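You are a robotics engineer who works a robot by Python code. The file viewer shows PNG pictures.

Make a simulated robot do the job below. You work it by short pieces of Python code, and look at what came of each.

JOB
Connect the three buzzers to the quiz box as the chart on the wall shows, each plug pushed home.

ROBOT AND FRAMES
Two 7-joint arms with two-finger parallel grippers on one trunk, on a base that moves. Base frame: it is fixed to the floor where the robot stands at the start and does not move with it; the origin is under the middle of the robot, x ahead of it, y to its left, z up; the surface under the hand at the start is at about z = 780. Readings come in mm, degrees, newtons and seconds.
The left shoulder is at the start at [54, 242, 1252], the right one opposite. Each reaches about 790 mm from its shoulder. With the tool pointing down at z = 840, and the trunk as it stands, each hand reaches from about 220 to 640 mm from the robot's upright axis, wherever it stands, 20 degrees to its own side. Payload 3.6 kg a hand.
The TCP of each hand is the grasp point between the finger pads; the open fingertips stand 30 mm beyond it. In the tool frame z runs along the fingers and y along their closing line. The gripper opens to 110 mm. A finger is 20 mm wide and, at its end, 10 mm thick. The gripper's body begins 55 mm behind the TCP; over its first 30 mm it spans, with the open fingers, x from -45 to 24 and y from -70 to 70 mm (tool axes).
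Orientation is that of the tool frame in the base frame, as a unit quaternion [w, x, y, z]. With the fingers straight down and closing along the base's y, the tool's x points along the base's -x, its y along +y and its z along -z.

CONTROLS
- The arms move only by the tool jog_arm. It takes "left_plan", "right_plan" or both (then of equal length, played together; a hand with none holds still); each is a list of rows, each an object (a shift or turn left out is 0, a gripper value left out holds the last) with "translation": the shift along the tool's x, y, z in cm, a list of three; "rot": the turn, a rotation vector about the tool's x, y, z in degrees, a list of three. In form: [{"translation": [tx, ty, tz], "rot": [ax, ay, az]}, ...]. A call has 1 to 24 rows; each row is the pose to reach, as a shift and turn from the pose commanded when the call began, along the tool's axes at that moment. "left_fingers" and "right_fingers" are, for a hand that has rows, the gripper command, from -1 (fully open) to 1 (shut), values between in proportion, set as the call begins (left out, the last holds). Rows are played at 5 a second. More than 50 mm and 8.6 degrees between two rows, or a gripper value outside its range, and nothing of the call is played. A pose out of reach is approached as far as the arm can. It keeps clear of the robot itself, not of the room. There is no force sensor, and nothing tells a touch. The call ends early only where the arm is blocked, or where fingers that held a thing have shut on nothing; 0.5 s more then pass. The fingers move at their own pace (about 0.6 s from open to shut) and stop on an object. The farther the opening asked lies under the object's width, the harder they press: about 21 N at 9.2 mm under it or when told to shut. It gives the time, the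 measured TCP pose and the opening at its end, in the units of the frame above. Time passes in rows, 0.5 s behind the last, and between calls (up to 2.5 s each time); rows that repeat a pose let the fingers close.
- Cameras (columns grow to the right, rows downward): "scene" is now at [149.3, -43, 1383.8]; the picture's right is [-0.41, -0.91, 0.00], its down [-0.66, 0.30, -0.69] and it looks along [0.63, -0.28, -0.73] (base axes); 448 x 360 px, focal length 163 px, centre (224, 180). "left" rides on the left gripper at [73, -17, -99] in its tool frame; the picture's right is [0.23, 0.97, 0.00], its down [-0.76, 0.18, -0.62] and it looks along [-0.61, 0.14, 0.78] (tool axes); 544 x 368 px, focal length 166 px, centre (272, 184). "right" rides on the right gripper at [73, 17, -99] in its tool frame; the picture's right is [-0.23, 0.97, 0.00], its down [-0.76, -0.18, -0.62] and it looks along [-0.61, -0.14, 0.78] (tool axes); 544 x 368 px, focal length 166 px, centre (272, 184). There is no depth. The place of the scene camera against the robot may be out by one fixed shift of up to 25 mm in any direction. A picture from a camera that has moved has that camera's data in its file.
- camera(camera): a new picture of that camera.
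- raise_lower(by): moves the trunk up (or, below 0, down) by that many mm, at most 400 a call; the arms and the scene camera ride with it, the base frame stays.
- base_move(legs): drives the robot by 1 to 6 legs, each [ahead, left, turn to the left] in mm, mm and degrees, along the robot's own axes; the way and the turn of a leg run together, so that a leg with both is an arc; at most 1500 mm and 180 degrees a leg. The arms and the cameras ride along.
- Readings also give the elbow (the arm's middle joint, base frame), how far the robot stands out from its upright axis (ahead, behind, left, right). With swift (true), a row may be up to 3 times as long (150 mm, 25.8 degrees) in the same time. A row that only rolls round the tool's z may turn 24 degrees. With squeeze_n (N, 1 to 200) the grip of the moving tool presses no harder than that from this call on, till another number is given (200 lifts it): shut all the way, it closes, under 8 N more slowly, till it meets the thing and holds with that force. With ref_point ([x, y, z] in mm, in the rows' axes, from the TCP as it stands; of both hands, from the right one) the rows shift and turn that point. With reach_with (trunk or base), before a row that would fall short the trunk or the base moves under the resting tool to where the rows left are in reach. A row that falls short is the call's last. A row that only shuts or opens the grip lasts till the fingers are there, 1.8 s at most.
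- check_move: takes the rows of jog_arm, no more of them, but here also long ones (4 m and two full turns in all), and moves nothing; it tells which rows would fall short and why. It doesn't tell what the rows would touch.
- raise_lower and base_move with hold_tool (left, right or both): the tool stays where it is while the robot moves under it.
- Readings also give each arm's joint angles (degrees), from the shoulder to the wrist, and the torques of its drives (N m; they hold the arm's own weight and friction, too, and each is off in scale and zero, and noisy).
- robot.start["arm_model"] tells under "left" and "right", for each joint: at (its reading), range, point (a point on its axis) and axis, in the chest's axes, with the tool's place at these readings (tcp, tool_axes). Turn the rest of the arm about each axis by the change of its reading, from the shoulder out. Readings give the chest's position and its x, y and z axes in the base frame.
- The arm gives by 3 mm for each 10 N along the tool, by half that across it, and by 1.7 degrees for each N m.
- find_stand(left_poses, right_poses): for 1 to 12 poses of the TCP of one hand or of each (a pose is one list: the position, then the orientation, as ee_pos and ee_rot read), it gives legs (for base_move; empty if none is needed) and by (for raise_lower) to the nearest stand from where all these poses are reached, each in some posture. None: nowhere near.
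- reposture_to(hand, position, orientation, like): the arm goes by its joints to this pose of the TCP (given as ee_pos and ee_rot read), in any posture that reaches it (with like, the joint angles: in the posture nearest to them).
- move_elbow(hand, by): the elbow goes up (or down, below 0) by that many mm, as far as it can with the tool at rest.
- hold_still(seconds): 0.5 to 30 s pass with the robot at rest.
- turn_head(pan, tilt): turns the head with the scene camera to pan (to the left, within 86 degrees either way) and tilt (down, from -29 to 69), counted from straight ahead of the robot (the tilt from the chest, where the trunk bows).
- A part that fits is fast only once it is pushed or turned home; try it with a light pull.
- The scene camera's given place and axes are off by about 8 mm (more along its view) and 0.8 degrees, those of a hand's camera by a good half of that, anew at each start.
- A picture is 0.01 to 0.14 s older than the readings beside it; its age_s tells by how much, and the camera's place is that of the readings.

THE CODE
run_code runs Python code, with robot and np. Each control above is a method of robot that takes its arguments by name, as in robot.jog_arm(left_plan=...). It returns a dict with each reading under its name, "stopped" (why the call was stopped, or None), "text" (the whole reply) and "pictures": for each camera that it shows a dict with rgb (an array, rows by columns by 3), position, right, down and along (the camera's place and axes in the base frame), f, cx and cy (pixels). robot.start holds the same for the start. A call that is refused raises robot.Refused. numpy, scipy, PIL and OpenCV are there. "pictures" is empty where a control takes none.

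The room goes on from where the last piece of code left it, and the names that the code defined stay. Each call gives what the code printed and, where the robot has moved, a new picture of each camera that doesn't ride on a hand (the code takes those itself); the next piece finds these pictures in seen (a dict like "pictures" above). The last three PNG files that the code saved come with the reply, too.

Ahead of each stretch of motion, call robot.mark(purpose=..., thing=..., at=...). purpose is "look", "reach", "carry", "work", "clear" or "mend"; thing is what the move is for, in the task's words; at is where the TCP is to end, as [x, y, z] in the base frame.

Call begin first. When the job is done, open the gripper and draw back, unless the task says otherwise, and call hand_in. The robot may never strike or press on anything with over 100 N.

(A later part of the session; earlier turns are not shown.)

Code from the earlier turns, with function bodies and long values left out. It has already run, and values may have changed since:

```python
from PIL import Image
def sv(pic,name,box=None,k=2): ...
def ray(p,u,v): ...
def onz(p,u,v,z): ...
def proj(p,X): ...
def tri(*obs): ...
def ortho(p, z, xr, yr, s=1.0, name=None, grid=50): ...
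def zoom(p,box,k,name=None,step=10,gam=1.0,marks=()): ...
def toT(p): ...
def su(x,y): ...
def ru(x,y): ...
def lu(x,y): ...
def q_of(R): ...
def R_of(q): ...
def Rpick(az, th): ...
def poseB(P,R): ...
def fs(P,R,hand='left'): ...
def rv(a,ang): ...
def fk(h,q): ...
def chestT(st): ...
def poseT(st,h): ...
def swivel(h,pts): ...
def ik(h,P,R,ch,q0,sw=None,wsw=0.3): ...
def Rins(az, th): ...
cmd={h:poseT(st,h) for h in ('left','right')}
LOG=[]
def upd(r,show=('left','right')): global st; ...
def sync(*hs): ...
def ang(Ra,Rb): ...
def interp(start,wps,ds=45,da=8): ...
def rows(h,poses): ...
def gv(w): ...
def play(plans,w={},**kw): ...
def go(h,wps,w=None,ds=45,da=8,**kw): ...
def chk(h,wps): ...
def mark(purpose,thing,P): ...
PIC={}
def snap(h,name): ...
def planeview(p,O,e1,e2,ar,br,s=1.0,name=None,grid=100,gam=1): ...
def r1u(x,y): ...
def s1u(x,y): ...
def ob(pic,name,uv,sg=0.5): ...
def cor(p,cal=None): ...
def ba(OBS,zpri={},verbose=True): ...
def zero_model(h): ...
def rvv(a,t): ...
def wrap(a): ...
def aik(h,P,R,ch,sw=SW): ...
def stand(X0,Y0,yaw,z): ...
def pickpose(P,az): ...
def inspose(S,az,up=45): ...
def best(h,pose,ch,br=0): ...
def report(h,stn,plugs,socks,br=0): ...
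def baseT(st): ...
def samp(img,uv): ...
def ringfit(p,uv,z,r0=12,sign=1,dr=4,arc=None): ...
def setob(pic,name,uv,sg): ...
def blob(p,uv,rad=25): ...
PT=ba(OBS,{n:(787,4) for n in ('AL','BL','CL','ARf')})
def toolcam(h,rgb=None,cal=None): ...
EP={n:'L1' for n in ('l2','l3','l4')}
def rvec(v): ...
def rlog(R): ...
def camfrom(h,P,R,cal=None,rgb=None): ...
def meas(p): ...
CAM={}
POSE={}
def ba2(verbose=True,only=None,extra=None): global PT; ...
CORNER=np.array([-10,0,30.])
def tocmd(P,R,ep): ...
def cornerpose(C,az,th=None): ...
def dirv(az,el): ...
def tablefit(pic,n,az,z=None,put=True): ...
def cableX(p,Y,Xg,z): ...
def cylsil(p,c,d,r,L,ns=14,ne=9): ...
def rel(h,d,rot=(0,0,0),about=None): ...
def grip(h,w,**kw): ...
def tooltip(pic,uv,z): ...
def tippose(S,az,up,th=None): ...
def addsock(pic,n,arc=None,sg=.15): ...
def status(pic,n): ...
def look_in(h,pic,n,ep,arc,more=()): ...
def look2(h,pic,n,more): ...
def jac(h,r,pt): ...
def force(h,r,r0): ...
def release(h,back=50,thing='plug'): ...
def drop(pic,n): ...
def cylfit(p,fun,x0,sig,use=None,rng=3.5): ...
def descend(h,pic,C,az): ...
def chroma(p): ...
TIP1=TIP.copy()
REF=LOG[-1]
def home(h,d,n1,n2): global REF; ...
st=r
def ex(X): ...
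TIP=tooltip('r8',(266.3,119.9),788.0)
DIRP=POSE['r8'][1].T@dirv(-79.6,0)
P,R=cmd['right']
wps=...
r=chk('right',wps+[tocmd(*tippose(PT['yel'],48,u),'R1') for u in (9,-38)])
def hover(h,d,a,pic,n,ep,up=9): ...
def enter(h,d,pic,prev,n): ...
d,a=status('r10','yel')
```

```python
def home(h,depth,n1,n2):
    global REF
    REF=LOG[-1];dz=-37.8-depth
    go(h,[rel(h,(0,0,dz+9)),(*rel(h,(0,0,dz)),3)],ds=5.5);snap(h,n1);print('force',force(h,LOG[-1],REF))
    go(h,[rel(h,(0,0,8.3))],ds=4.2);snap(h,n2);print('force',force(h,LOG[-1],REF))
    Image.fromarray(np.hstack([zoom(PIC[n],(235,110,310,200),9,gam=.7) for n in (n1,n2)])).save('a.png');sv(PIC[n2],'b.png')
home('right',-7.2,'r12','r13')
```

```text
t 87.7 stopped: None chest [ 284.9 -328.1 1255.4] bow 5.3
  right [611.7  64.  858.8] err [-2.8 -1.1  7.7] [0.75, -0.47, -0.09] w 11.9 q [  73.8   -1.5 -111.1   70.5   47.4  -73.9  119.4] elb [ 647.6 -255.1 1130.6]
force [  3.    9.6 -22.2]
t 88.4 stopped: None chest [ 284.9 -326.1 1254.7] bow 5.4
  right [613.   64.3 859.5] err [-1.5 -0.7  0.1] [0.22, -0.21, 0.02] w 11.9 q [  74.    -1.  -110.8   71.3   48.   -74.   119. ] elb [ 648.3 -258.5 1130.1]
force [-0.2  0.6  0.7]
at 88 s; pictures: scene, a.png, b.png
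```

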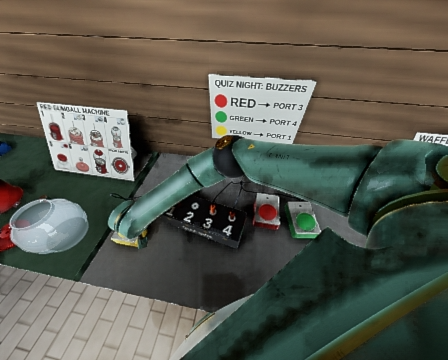

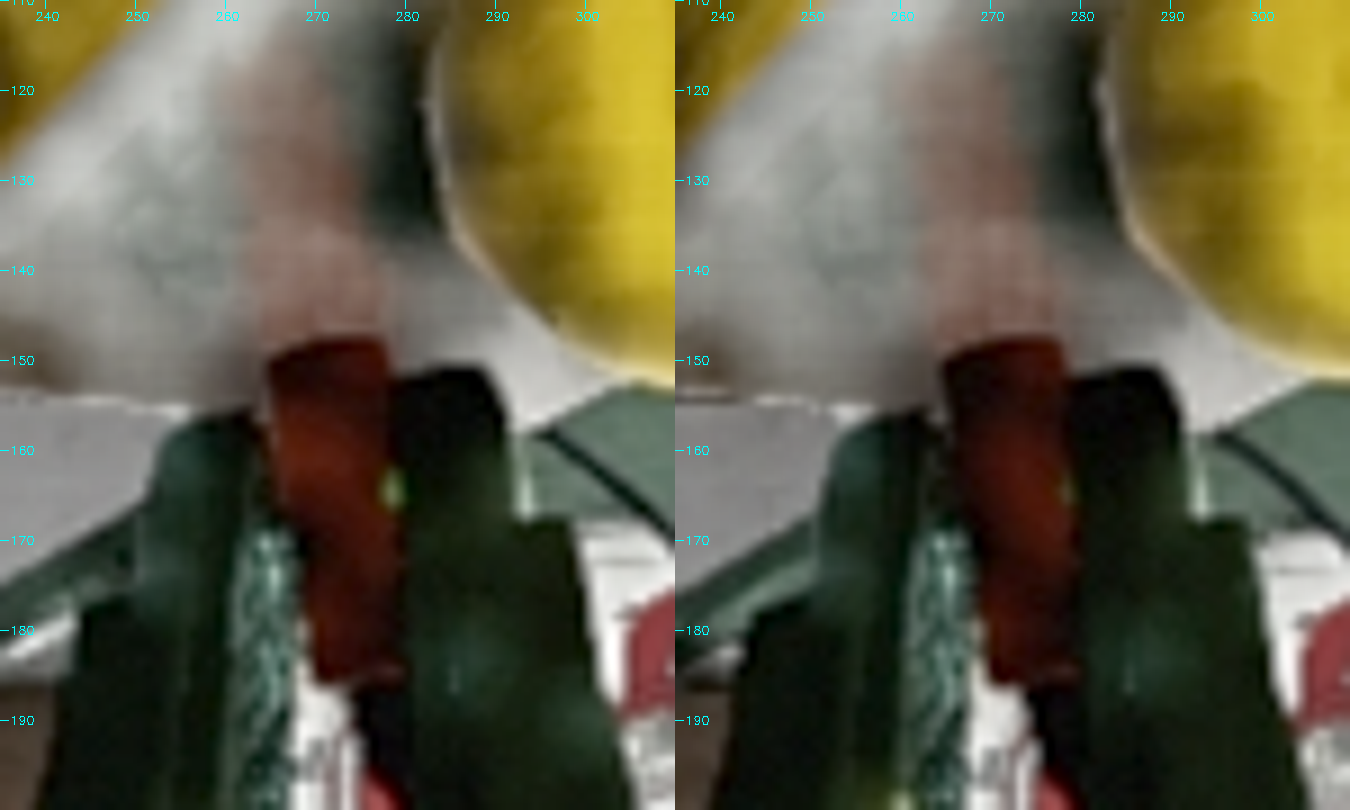

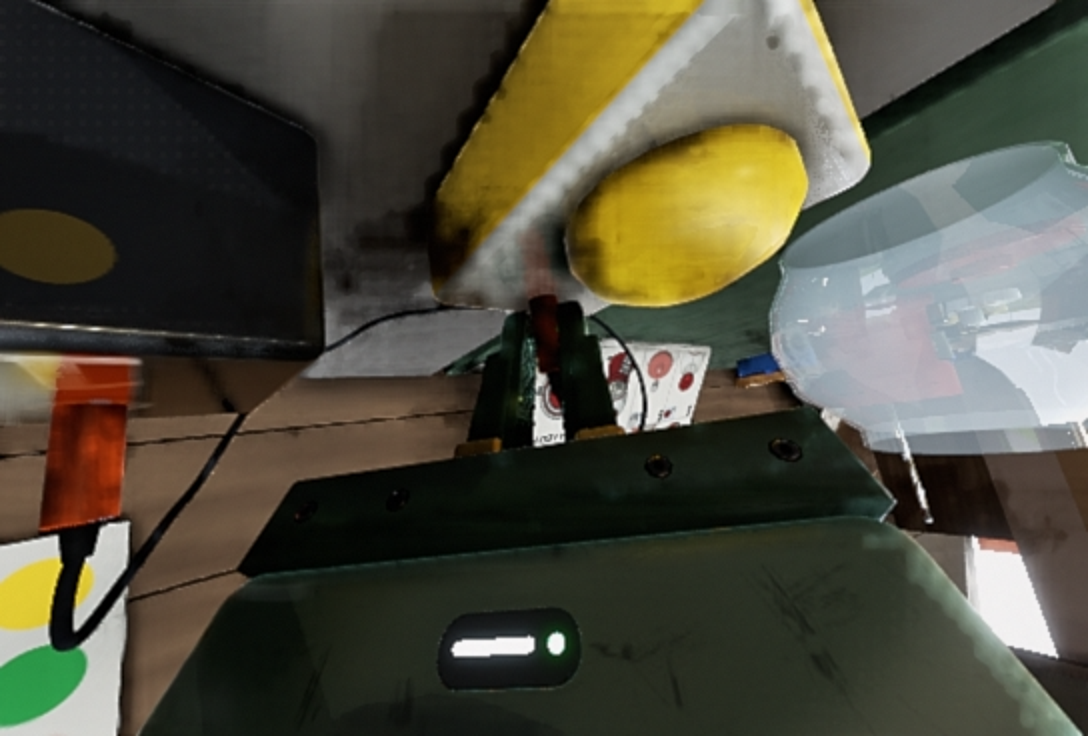

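```python
def release(h,back=50,thing='plug',w=30,dz=-1.5):
    P,R=cmd[h];T=P-back*R[:,2];mark('clear',thing,T)
    P1=P+[0,0,dz]
    play({h:[(P1,R),(P1,R),(P1,R)]+interp((P1,R),[(T,R)],ds=18)},{h:w})
release('right',thing='plug in the yellow buzzer')
p=snap('right','r14')
Image.fromarray(np.hstack([zoom(p,(235,95,315,195),8,gam=.7),zoom(PIC['r13'],(0,170,80,270),8,gam=.7)])).save('a.png')
A=PT['A2'];hd=dirv(-88,0)
wps=[((585,5,1000),Rins(55,56)),((720,-250,1035),Rpick(-100,0)),((820,-520,930),Rpick(-89,36)),(*tocmd(*cornerpose(np.r_[(A-10*hd)[:2],806],-88),'R1'),32)]
r=chk('right',wps);assert 'every row' in r['text']
mark('reach','free plug of the port 4 lead',cornerpose(np.r_[A[:2],781],-88)[0])
print(len(interp(cmd['right'],wps,45)));go('right',wps,ds=45)
p=snap('right','r15');EP['r15']='R1a';sv(p,'b.png')
x=tablefit('r15','A2',-88);x=tablefit('r15','B2',-91,put=False)
ba2(False,extra=ex);P,R=POSE['r15'];print(PT['A2'],'corner',P+R@CORNER,'az',np.degrees(np.arctan2(R[1,2],R[0,2])),P-cmd['right'][0])
planeview(CAM['r15'],(0,0,788),(1,0,0),(0,1,0),(790,920),(-700,-560),7,'c.png',grid=10,gam=.8);
```

```text
t 90.1 stopped: None chest [ 284.9 -326.4 1254.4] bow 5.4
  right [590.   38.7 898.2] err [-2.1 -1.5  1.7] [0.2, 0.21, 0.11] w 30.1 q [  77.7    2.8 -109.3   85.8   52.9  -85.8  126.3] elb [ 673.9 -267.8 1148.8]
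right every row is in reach
22
t 95.0 stopped: None chest [ 284.9 -326.6 1255.2] bow 5.4
  right [ 829.2 -614.6  834.3] err [-2.9 -0.6  1.5] [0.11, -0.0, -0.17] w 30.1 q [  71.6   74.  -121.    92.3   92.4 -100.4   19.1] elb [ 743.9 -624.4 1196.3]
r15 A2 [831.54, -640.69, -88.25, 7.36, 34.09] 0.15
r15 B2 [801.61, -516.72, -91.0, 8.0, 36.0] 0.0
chi2 403 dof 552
[ 831.1 -640.4  787.8] corner [ 830.2 -629.6  806.5] az -87.86540375080205 [-2.5 -0.1  1.2]
at 95 s; pictures: scene, a.png, b.png, c.png
```

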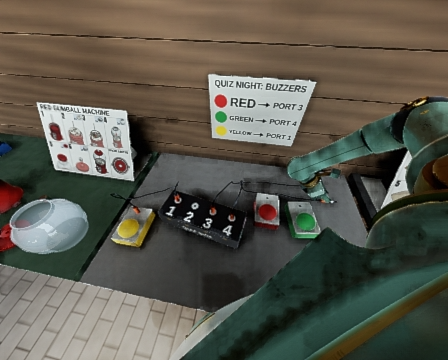

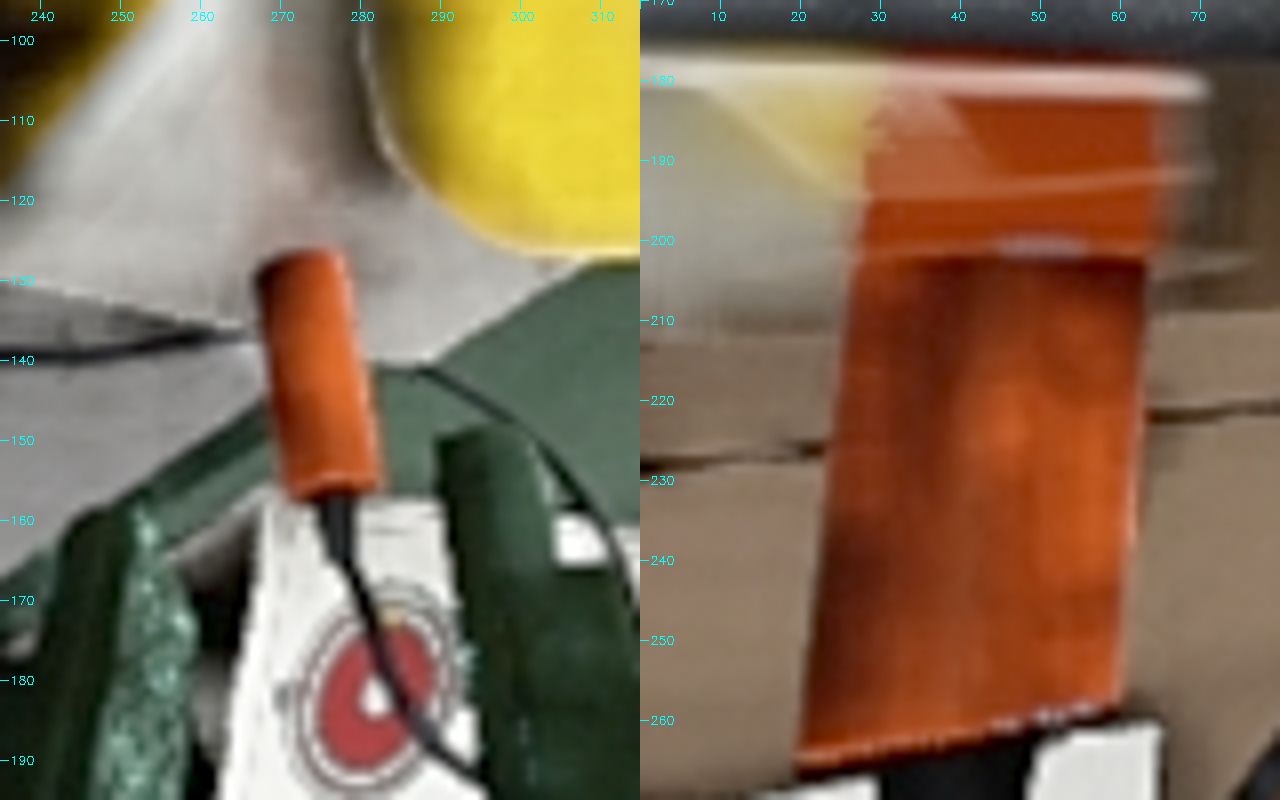

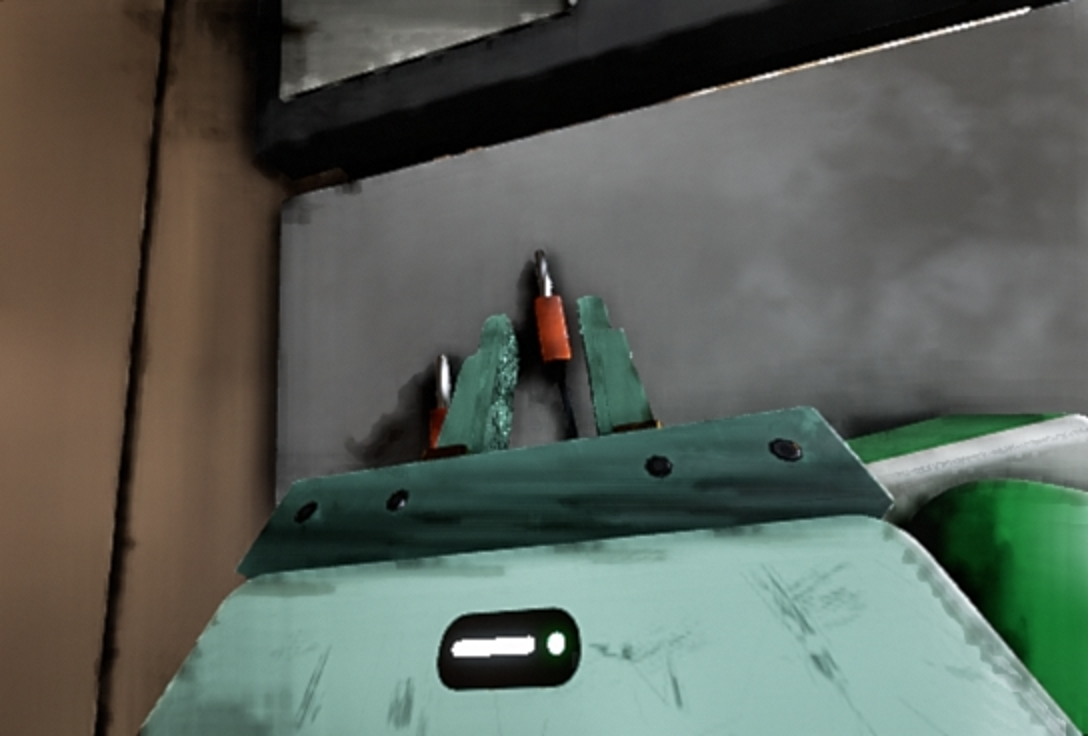

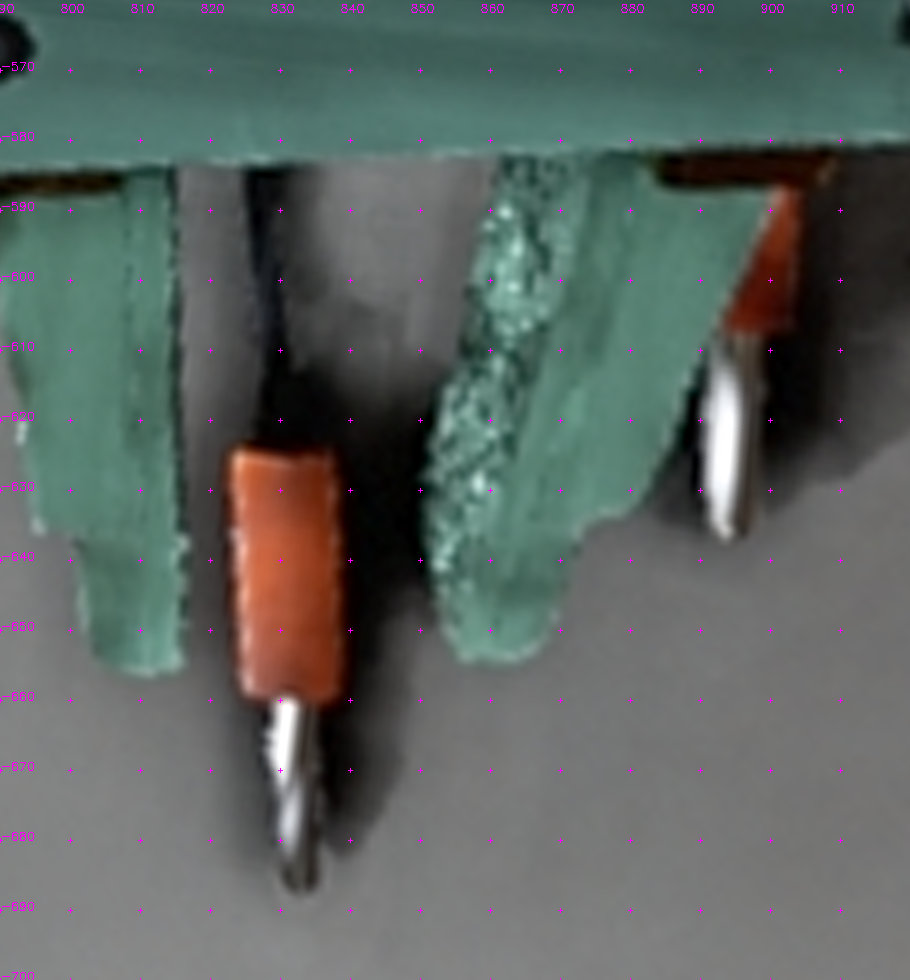

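```python
hd=dirv(-88.1,0);descend('right','r15',np.r_[(PT['A2']-.8*hd)[:2],781.2],-88.1)
snap('right','r16')
grip('right',0)
snap('right','r17')
Image.fromarray(np.hstack([zoom(PIC[n],(230,105,330,225),7,gam=.8) for n in ('r16','r17')])).save('a.png')
x=tablefit('r16','A2',-88)
if abs(x[4]-35)>2 or abs(x[3]-7.3)>.8: drop('r16','A2')
EP.update(r16='R1a',r17='R1a');ba2(False,extra=ex)
for n in ('r16','r17'): print(POSE[n][0]+POSE[n][1]@CORNER)
sv(snap('scene','s36'),'c.png',(100,110,360,260),5)
```

```text
t 96.1 stopped: None chest [ 285.8 -329.2 1254.8] bow 5.4
  right [ 830.4 -627.9  808.1] err [-2.7 -4.   0.6] [-0.02, 0.34, -0.06] w 30.1 q [  67.5   71.1 -121.2   86.6   90.5  -94.2   15.7] elb [ 748.2 -615.3 1180.3]
t 96.6 stopped: None chest [ 285.8 -329.2 1254.8] bow 5.4
  right [ 830.4 -627.9  807.8] err [-2.6 -4.   0.3] [0.04, 0.42, -0.1] w 11.9 q [  67.4   71.  -121.2   86.5   90.6  -94.1   15.7] elb [ 744.4 -614.7 1181.5]
r16 A2 [831.9, -652.66, -89.88, 7.03, 28.22] 0.28
chi2 423 dof 576
[ 831.2 -642.2  781.7]
[ 831.3 -642.2  781.5]
at 97 s; pictures: scene, a.png, c.png
```

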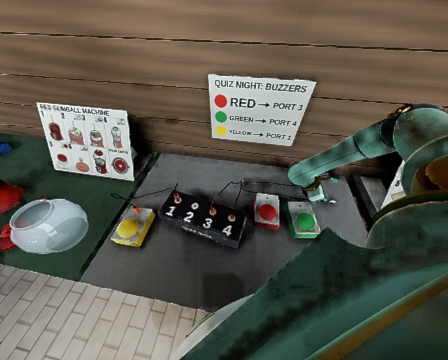

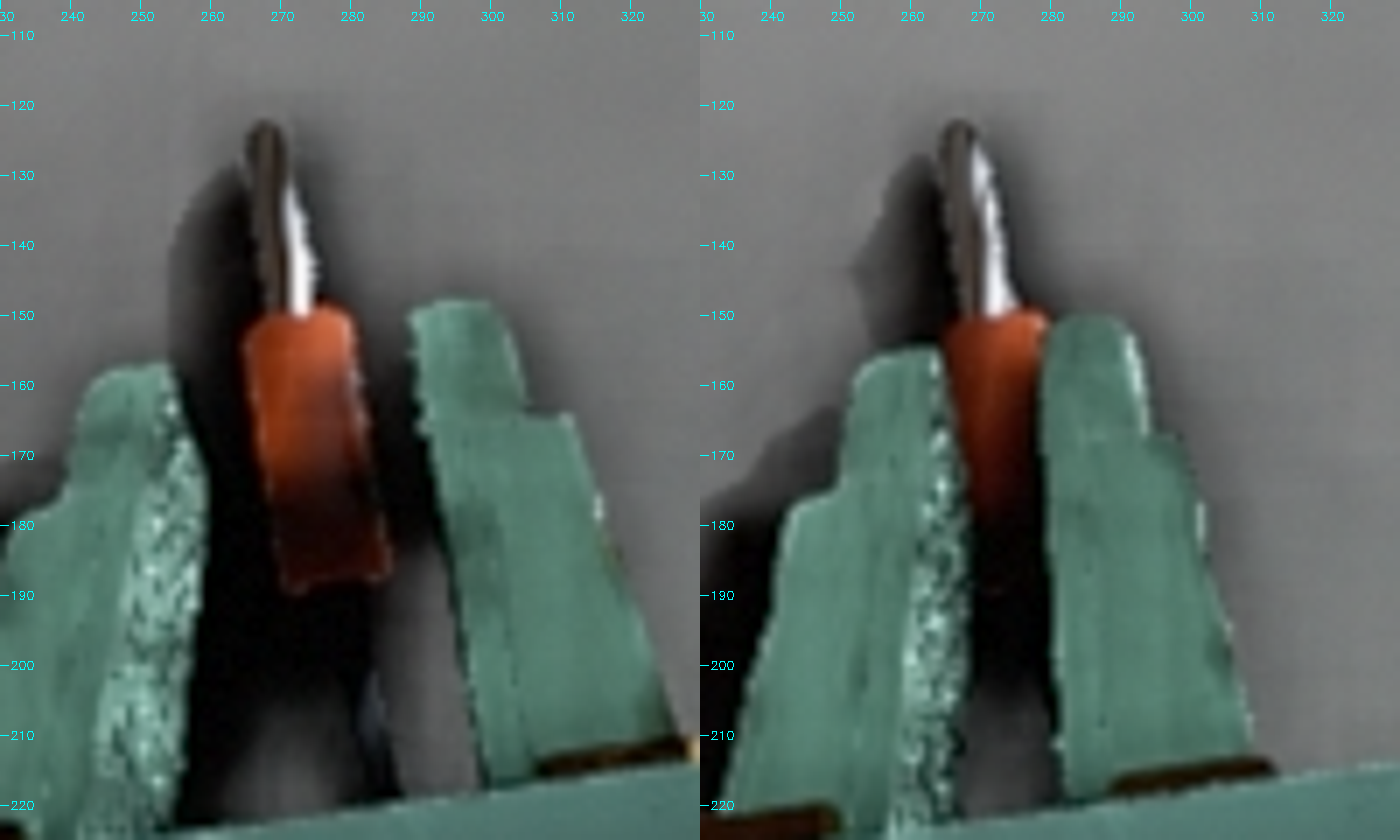

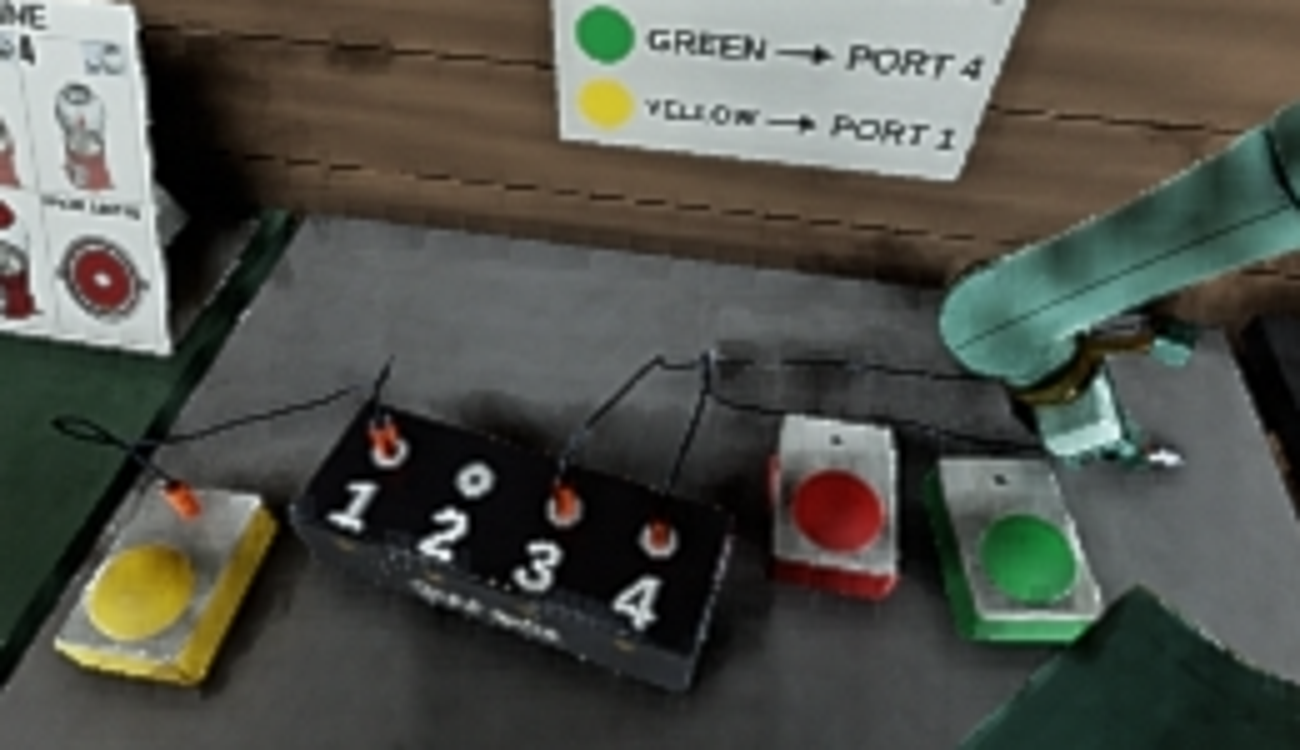

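```python
TIP=tooltip('r17',(266.9,121.8),787.9);print(TIP)
DIRP=POSE['r17'][1].T@dirv(-88.1,0);DIRP[1]=0;print(np.round(DIRP,4).tolist(),TIP@DIRP)
assert np.linalg.norm(TIP-TIP1)<3.5
P,R=cmd['right']
wps=[(P+[2,2,42],R,22),((840,-590,935),Rpick(-100,8)),tocmd(*tippose(PT['grn']+[50,-10,0],58,36),'R1')]
r=chk('right',wps+[tocmd(*tippose(PT['grn'],58,u),'R1') for u in (9,-38)]);assert 'every row' in r['text']
mark('carry','plug to the green buzzer',tippose(PT['grn'],58,3)[0])
go('right',wps,ds=40)
p=snap('right','r18');EP['r18']='R1g';sv(p,'b.png');zoom(p,(230,70,350,200),8,'a.png',gam=.7,marks=[(266.9,121.8)]);sv(snap('scene','s37'),'c.png',(100,110,360,260),5)
```

```text
[26.8 -0.  61.3]
[0.6689, 0.0, 0.7434] 63.52000999988064
right every row is in reach
t 100.2 stopped: None chest [ 286.8 -328.3 1252.7] bow 5.4
  right [ 796.6 -544.6  925. ] err [-1.8 -0.5  0.6] [0.13, -0.01, -0.42] w 11.9 q [ 107.6  133.5 -131.2  118.   103.   -33.7  -32. ] elb [ 508.9 -789.8 1191.3]
at 100 s; pictures: scene, b.png, a.png, c.png
```

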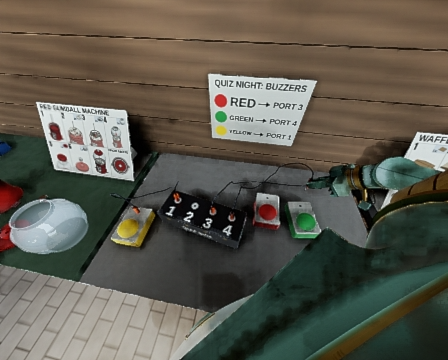

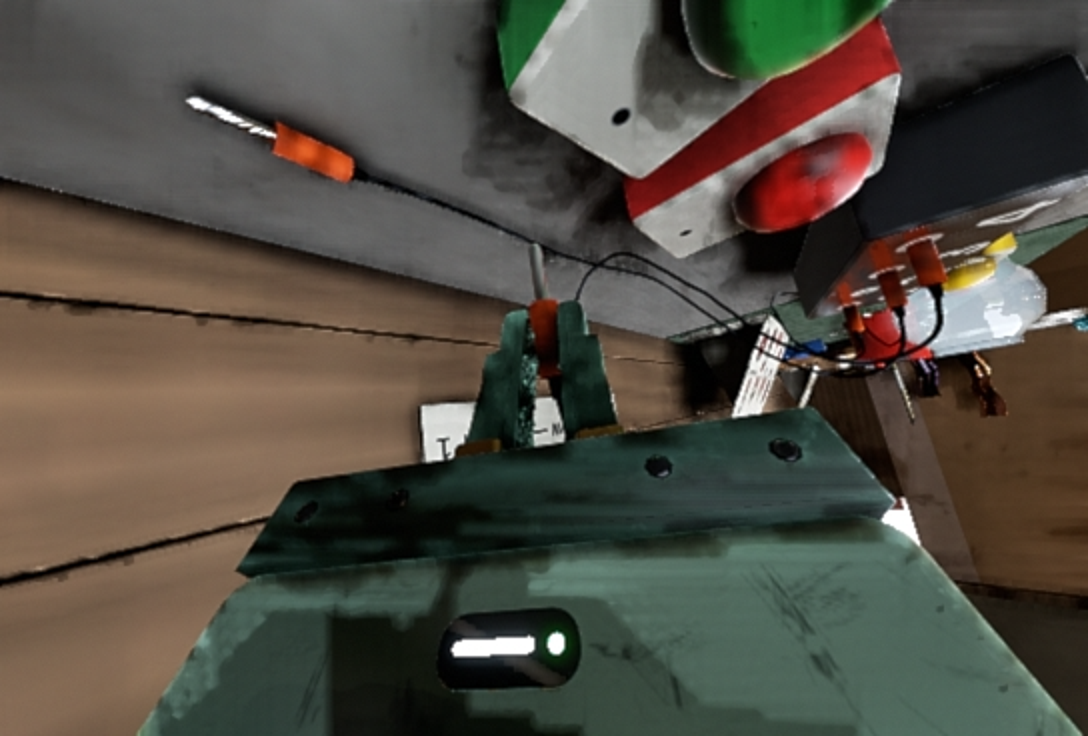

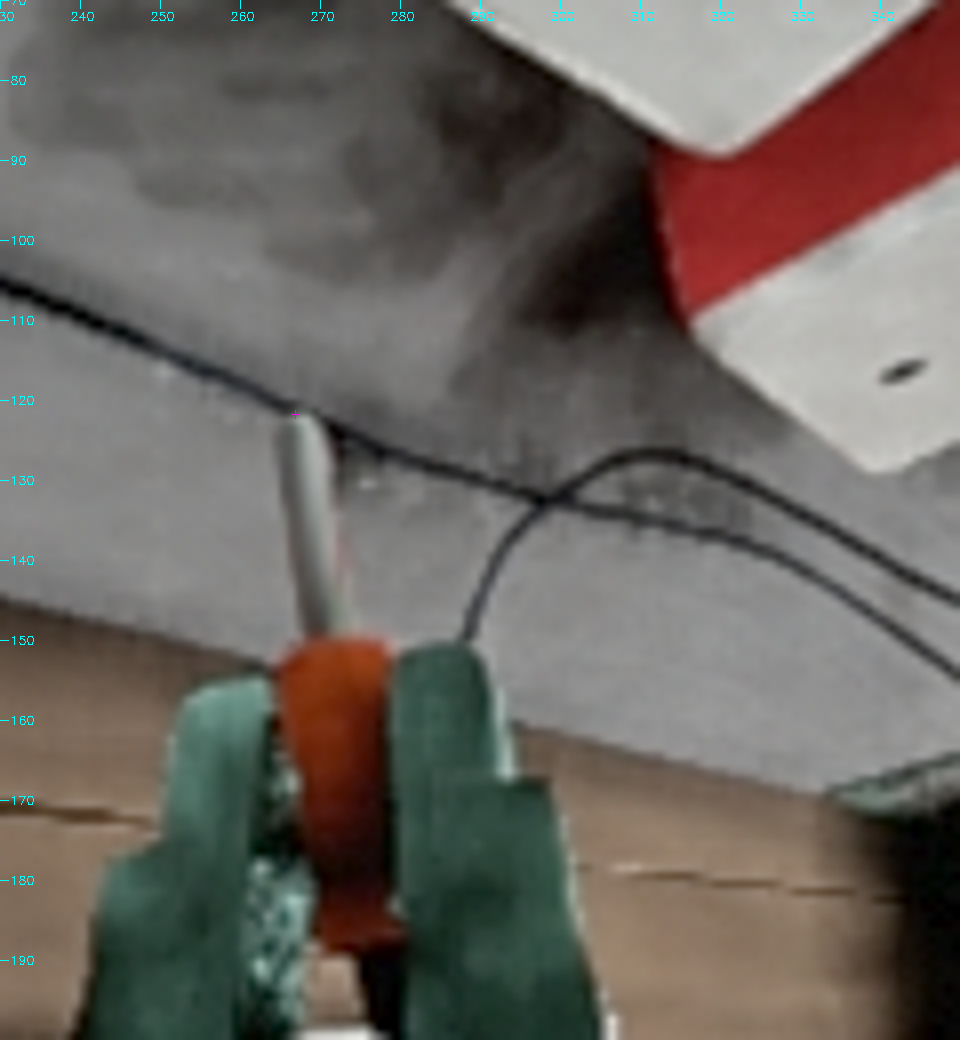

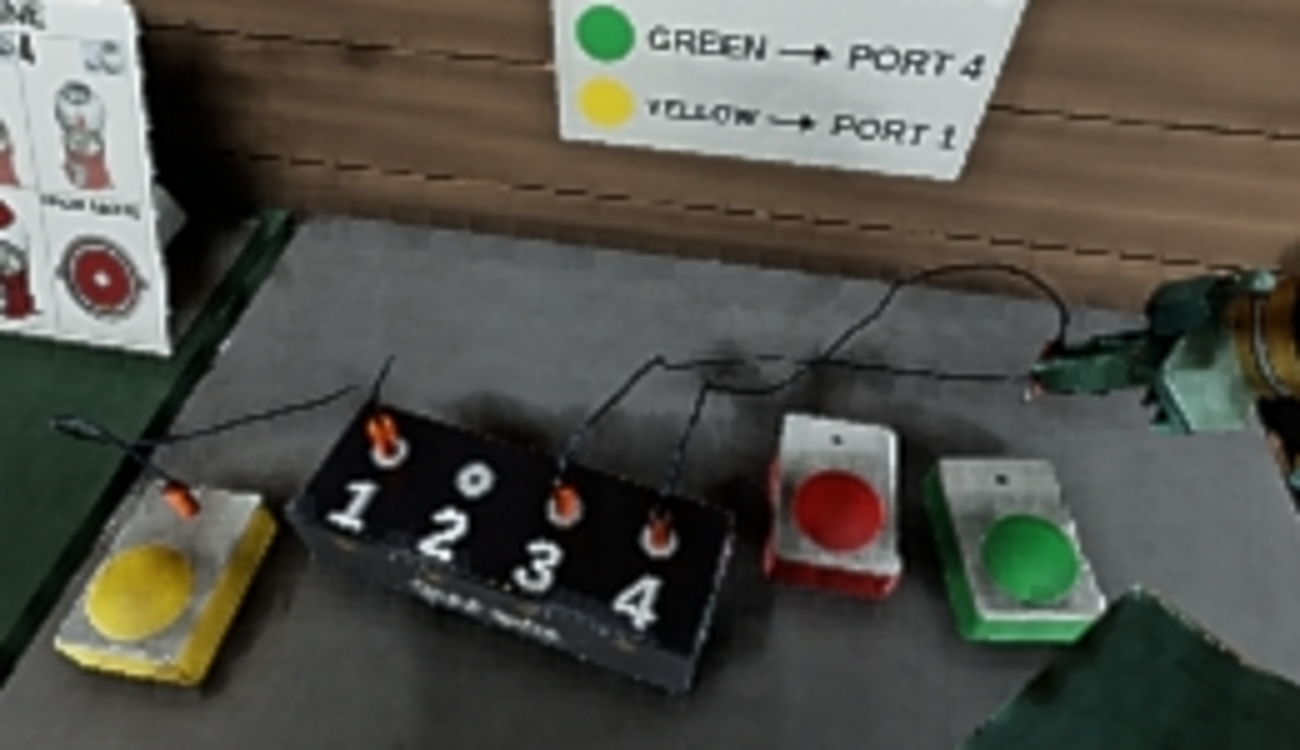

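```python
addsock('r18','grn');addsock('r18','red',sg=.2);ba2(False,extra=ex);d,a=status('r18','grn')
def hover(h,d,a,pic,n,ep,up=9,yaw=0):
    go(h,[rel(h,np.array([0,0,up])-d,rlog(rv([0,0,1],yaw)@rvec(np.degrees(np.cross(a,[0,0,-1])))),TIP)],ds=16)
    p=snap(h,pic);EP[pic]=ep;addsock(pic,n);ba2(False,extra=ex);d,a=status(pic,n);P,R=POSE[pic]
    zoom(p,(230,85,320,195),10,'a.png',gam=.7,marks=proj(CAM[pic],[P+R@TIP,PT[n],P+R@(TIP-31*DIRP)]));sv(p,'b.png')
    P1,R1,P2,R2=meas(p);print(P-cmd[h][0],P1-cmd[h][0],P2-cmd[h][0])
    return d,a
d,a=hover('right',d,a,'r19','grn','R1g',yaw=8)
```

```text
r18 grn [310.53, 58.51] pred [311.3  57.5] r 3.59 0.04
r18 red [342.74, 116.53] pred [343.6 116.1] r 3.49 0.17
chi2 428 dof 586
tip-socket [50.0, -8.92, 35.84] lean deg [0.07, 0.31]
t 101.6 stopped: None chest [ 285.4 -327.3 1255. ] bow 5.3
  right [ 748.5 -536.6  898.5] err [-2.5 -0.3  0.8] [0.04, 0.01, -0.08] w 11.9 q [ 104.3  133.9 -137.4  119.6  108.8  -29.5  -48.9] elb [ 497.6 -791.2 1201.3]
r19 grn [265.37, 113.34] pred [265.5 112.4] r 3.46 0.07
chi2 433 dof 600
tip-socket [-0.44, -0.34, 9.41] lean deg [0.09, -0.15]
[-2.   0.1  0.8] [-2.5 -0.3  0.8] [-1.5  0.6  1.3]
at 102 s; pictures: scene, a.png, b.png
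```

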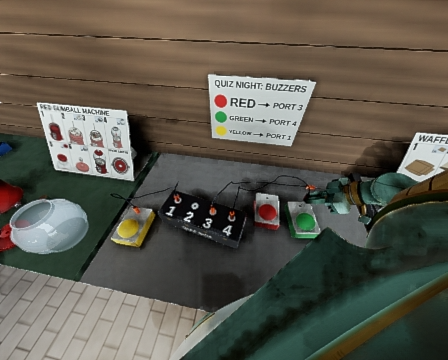

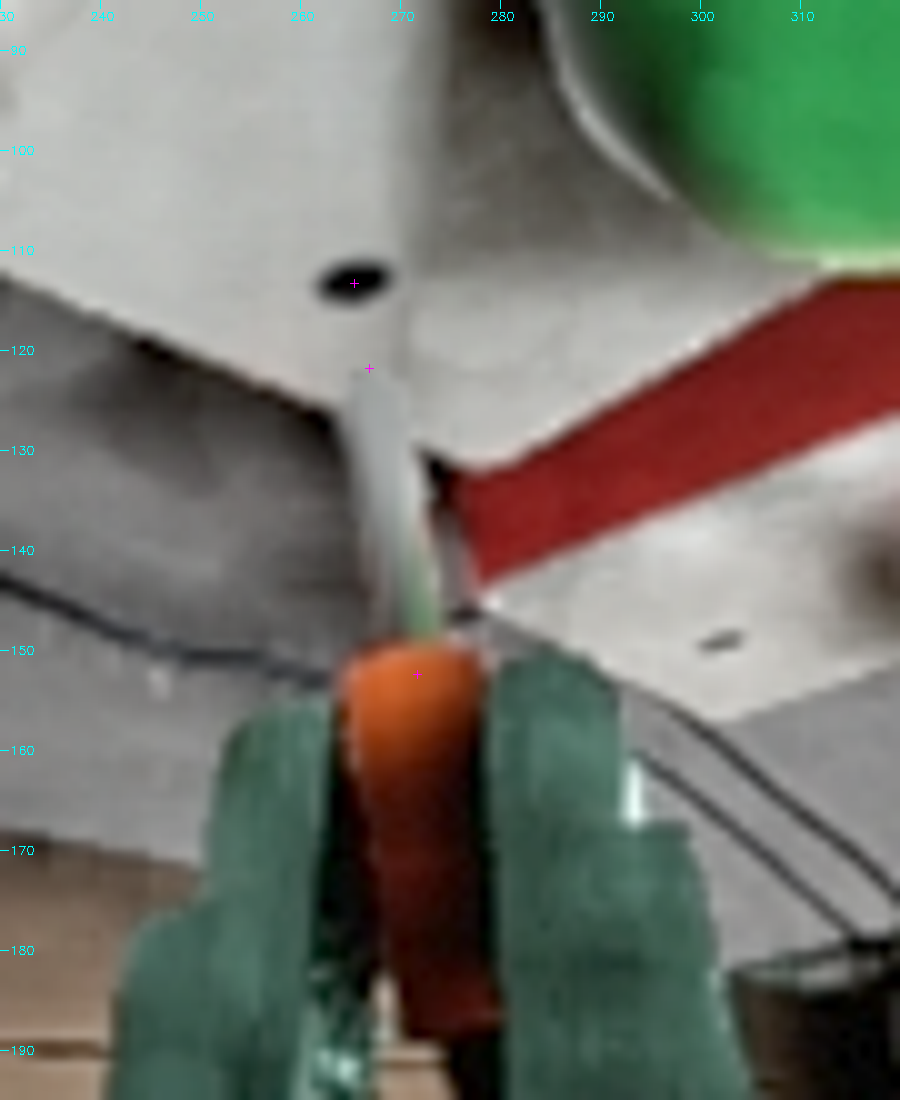

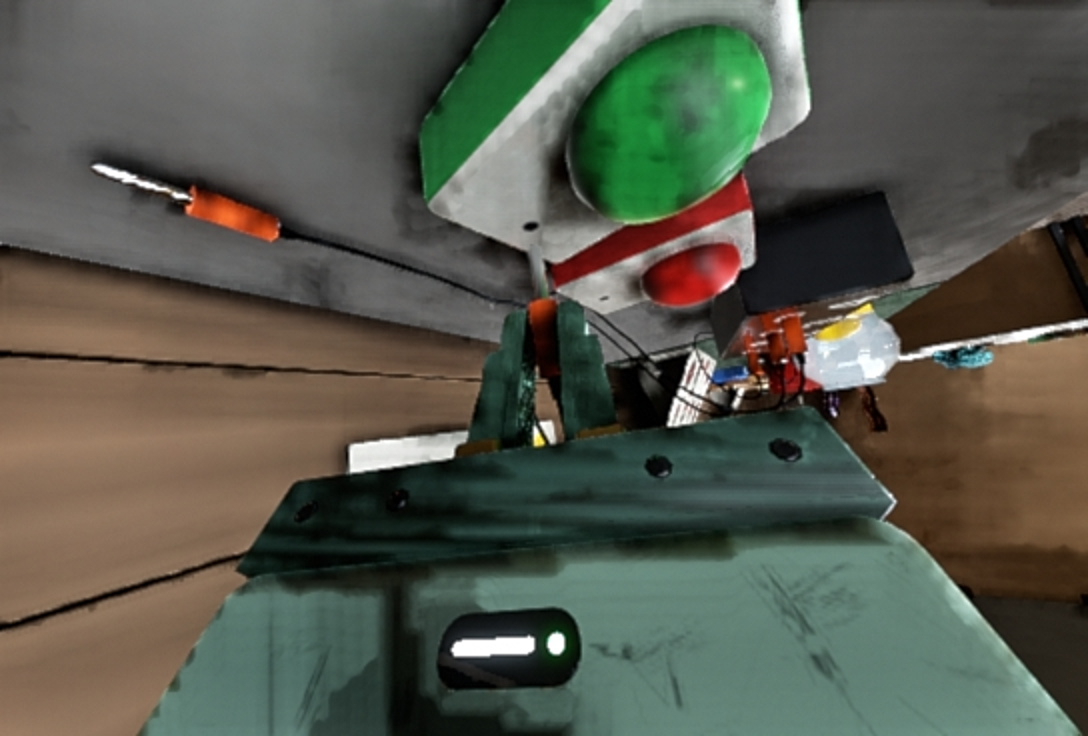

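```python
r=chk('right',[rel('right',(0,0,-z)) for z in (17,33,49)]);assert 'every row' in r['text']
mark('work','plug into the green buzzer',tippose(PT['grn'],66,-31)[0])
enter('right',d,'r20','r19','grn')
```

```text
right every row is in reach
t 103.2 stopped: None chest [ 285.4 -326.9 1254.9] bow 5.4
  right [ 749.1 -535.6  882.2] err [-2.3  0.3  1.9] [0.24, -0.0, -0.12] w 11.9 q [ 107.6  133.4 -141.4  116.9  109.1  -28.5  -51.4] elb [ 503.4 -789.6 1187.2]
force [ 1.7 -0.4 -3.6]
at 103 s; pictures: scene, a.png, b.png
```

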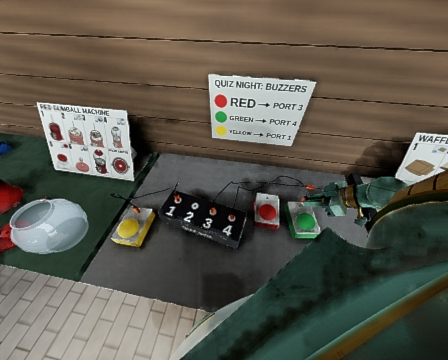

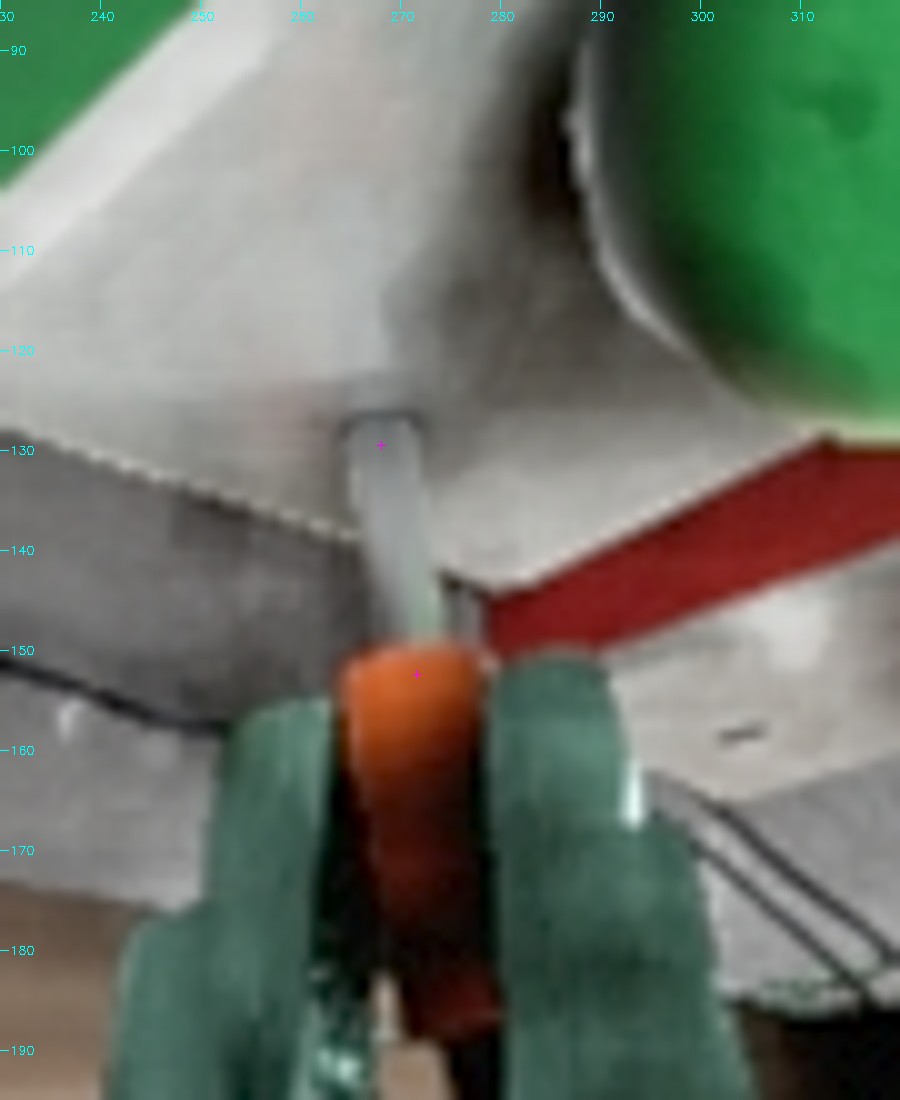

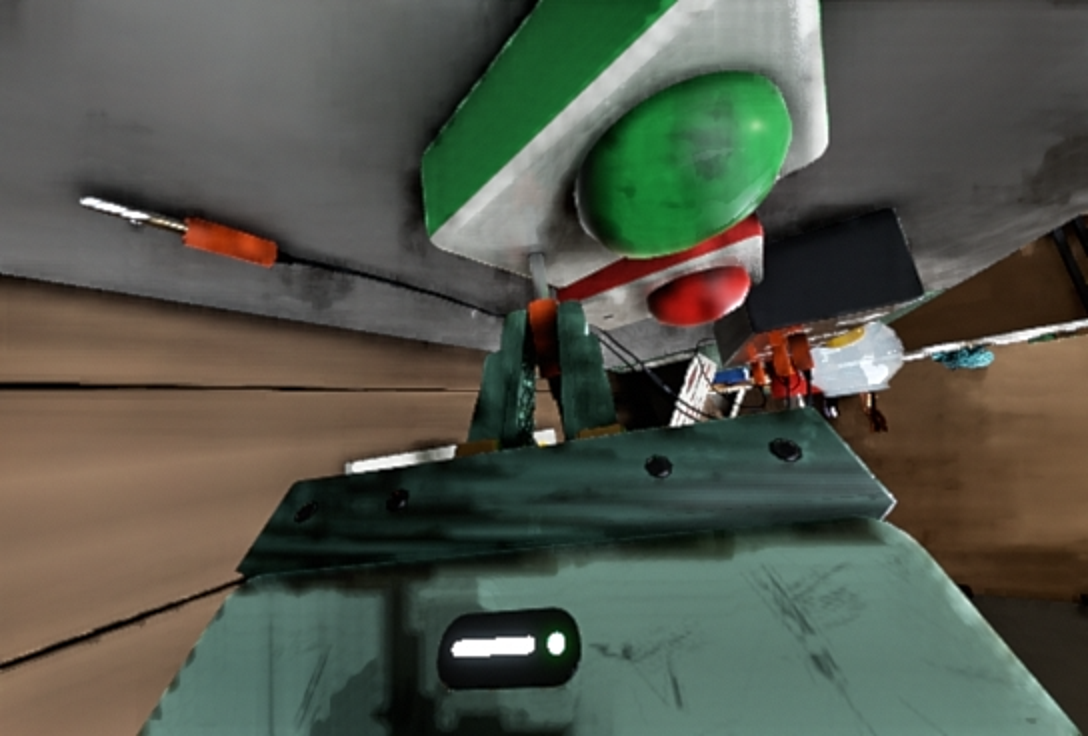

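```python
def home(h,depth,n1,n2,pull=9.2):
    global REF
    REF=LOG[-1];dz=-37.8-depth
    r=go(h,[rel(h,(0,0,dz+9)),(*rel(h,(0,0,dz)),3)],ds=5.5);snap(h,n1);print('force',force(h,LOG[-1],REF))
    if not r['stopped']: go(h,[rel(h,(0,0,pull))],ds=4.7)
    snap(h,n2);print('force',force(h,LOG[-1],REF))
    Image.fromarray(np.hstack([zoom(PIC[n],(235,110,310,200),9,gam=.7) for n in (n1,n2)])).save('a.png');sv(PIC[n2],'b.png')
    for n in (n1,n2):
        P1,R1,P2,R2=meas(PIC[n]);print('tip z',(P1+R1@TIP)[2],(P2+R2@TIP)[2])
home('right',-7.0,'r21','r22')
```

```text
t 104.9 stopped: None chest [ 284.1 -327.  1256. ] bow 5.3
  right [ 748.9 -536.4  857.4] err [-2.5 -0.5  7.9] [0.73, -0.54, -0.13] w 11.9 q [ 117.7  139.  -145.9  112.5  106.3  -35.1  -52.3] elb [ 480.7 -777.3 1145.4]
force [ -3.2   4.6 -19.7]
t 105.7 stopped: None chest [ 286.7 -327.4 1253. ] bow 5.4
  right [ 747.5 -538.2  857.4] err [-3.9 -2.2 -1.3] [-0.04, 0.09, -0.07] w 11.9 q [ 114.   136.1 -145.7  113.6  106.5  -31.4  -51.9] elb [ 495.3 -783.3 1158.5]
force [-0.7  2.8  5.5]
tip z 794.1642400647943 794.6242367053003
tip z 793.8053502032044 795.3870792974836
at 106 s; pictures: scene, a.png, b.png
```

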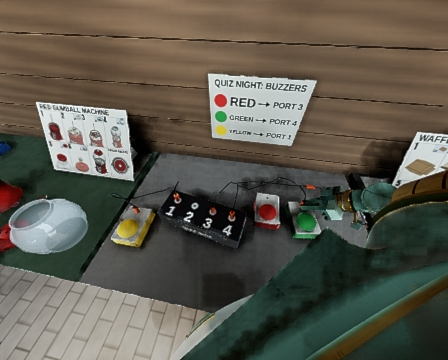

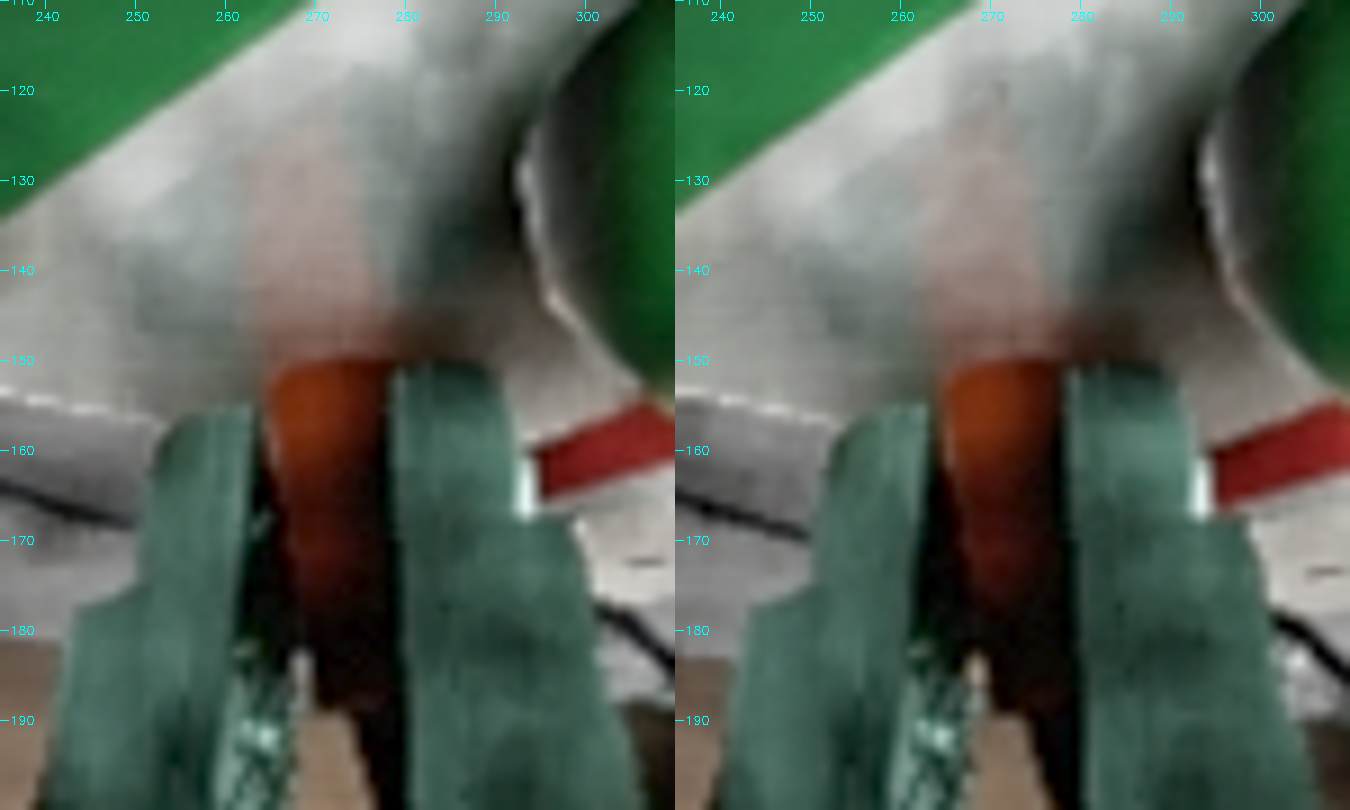

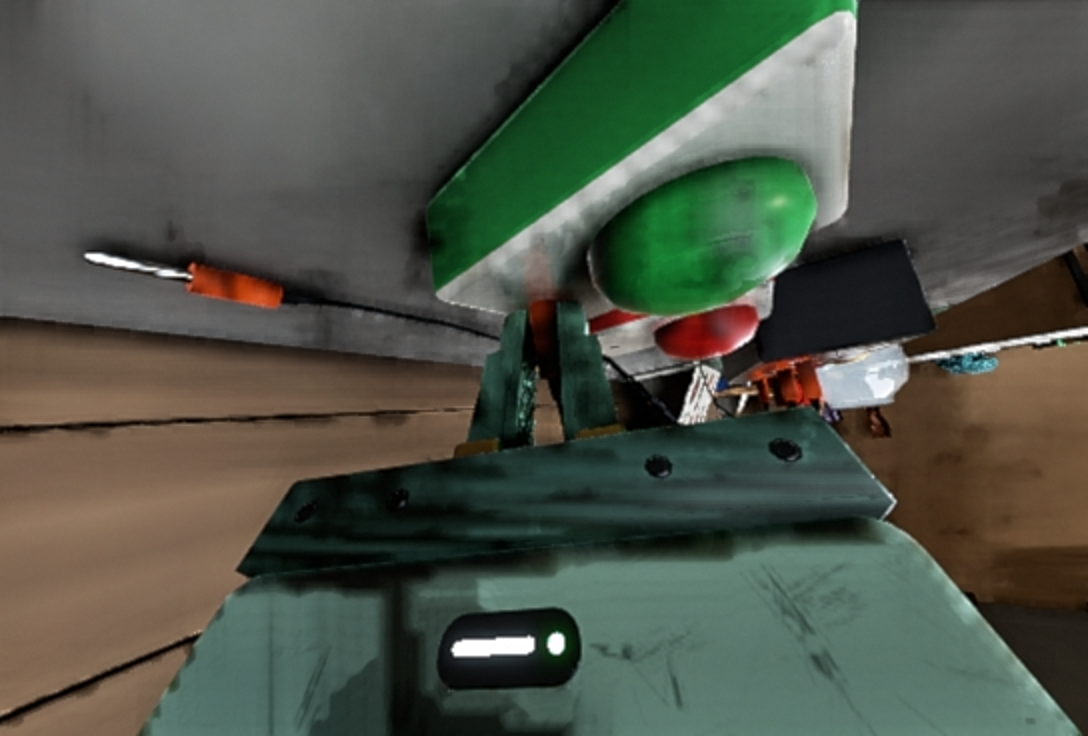

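```python
P,R=cmd['right'];T=P-36*R[:,2]+[0,0,10]
B=PT['B2'];hd=dirv(-91,0)
wps=[((800,-610,935),Rpick(-100,-12)),((885,-575,875),Rpick(-91,36)),(*tocmd(*cornerpose(np.r_[(B-9*hd)[:2],804],-91),'R1'),32)]
r=chk('right',[(T,R)]+wps);assert 'every row' in r['text']
mark('clear','plug in the green buzzer',T);P1=P+[0,0,-2.3]
r=play({'right':[(P1,R)]*3+interp((P1,R),[(T,R)],ds=17)},{'right':30})
p=snap('right','r23');zoom(p,(235,95,315,195),9,'a.png',gam=.7)
assert not r['stopped']
mark('reach','free plug of the port 3 lead',cornerpose(np.r_[B[:2],781],-91)[0])
go('right',wps,ds=42)
p=snap('right','r24');EP['r24']='R1b';sv(p,'b.png')
PT['B3']=PT['B2'].copy();x=tablefit('r24','B3',-91)
ba2(False,extra=ex);P,R=POSE['r24'];print(PT['B2'],PT['B3'],'corner',P+R@CORNER,'az',np.degrees(np.arctan2(R[1,2],R[0,2])),P-cmd['right'][0])
planeview(CAM['r24'],(0,0,788),(1,0,0),(0,1,0),(840,950),(-660,-540),7,'c.png',grid=10,gam=.8);
```

```text
right every row is in reach
t 107.4 stopped: None chest [ 287.1 -327.  1254.3] bow 5.4
  right [ 739.5 -558.9  895.5] err [-2.1 -1.  -0. ] [-0.04, 0.09, -0.07] w 30.1 q [ 101.7  136.4 -136.4  118.3  116.7  -30.2  -58.2] elb [ 486.5 -793.1 1208.3]
t 110.7 stopped: None chest [ 285.9 -327.7 1252.6] bow 5.4
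  right [ 894.9 -564.   831.1] err [-2.8 -0.3  0.1] [-0.32, -0.01, -0.26] w 30.1 q [  63.5   63.6 -102.7   71.8   98.8 -108.4   11.3] elb [ 753.3 -577.9 1157.1]
r24 B3 [897.1, -590.76, -91.24, 7.4, 34.49] 0.13
chi2 441 dof 606
[ 895.6 -589.1  787.8] [ 895.8 -590.3  787.8] corner [ 895.9 -579.8  804.9] az -90.93651967431114 [-1.7 -0.4  1.3]
at 111 s; pictures: scene, a.png, b.png, c.png
```

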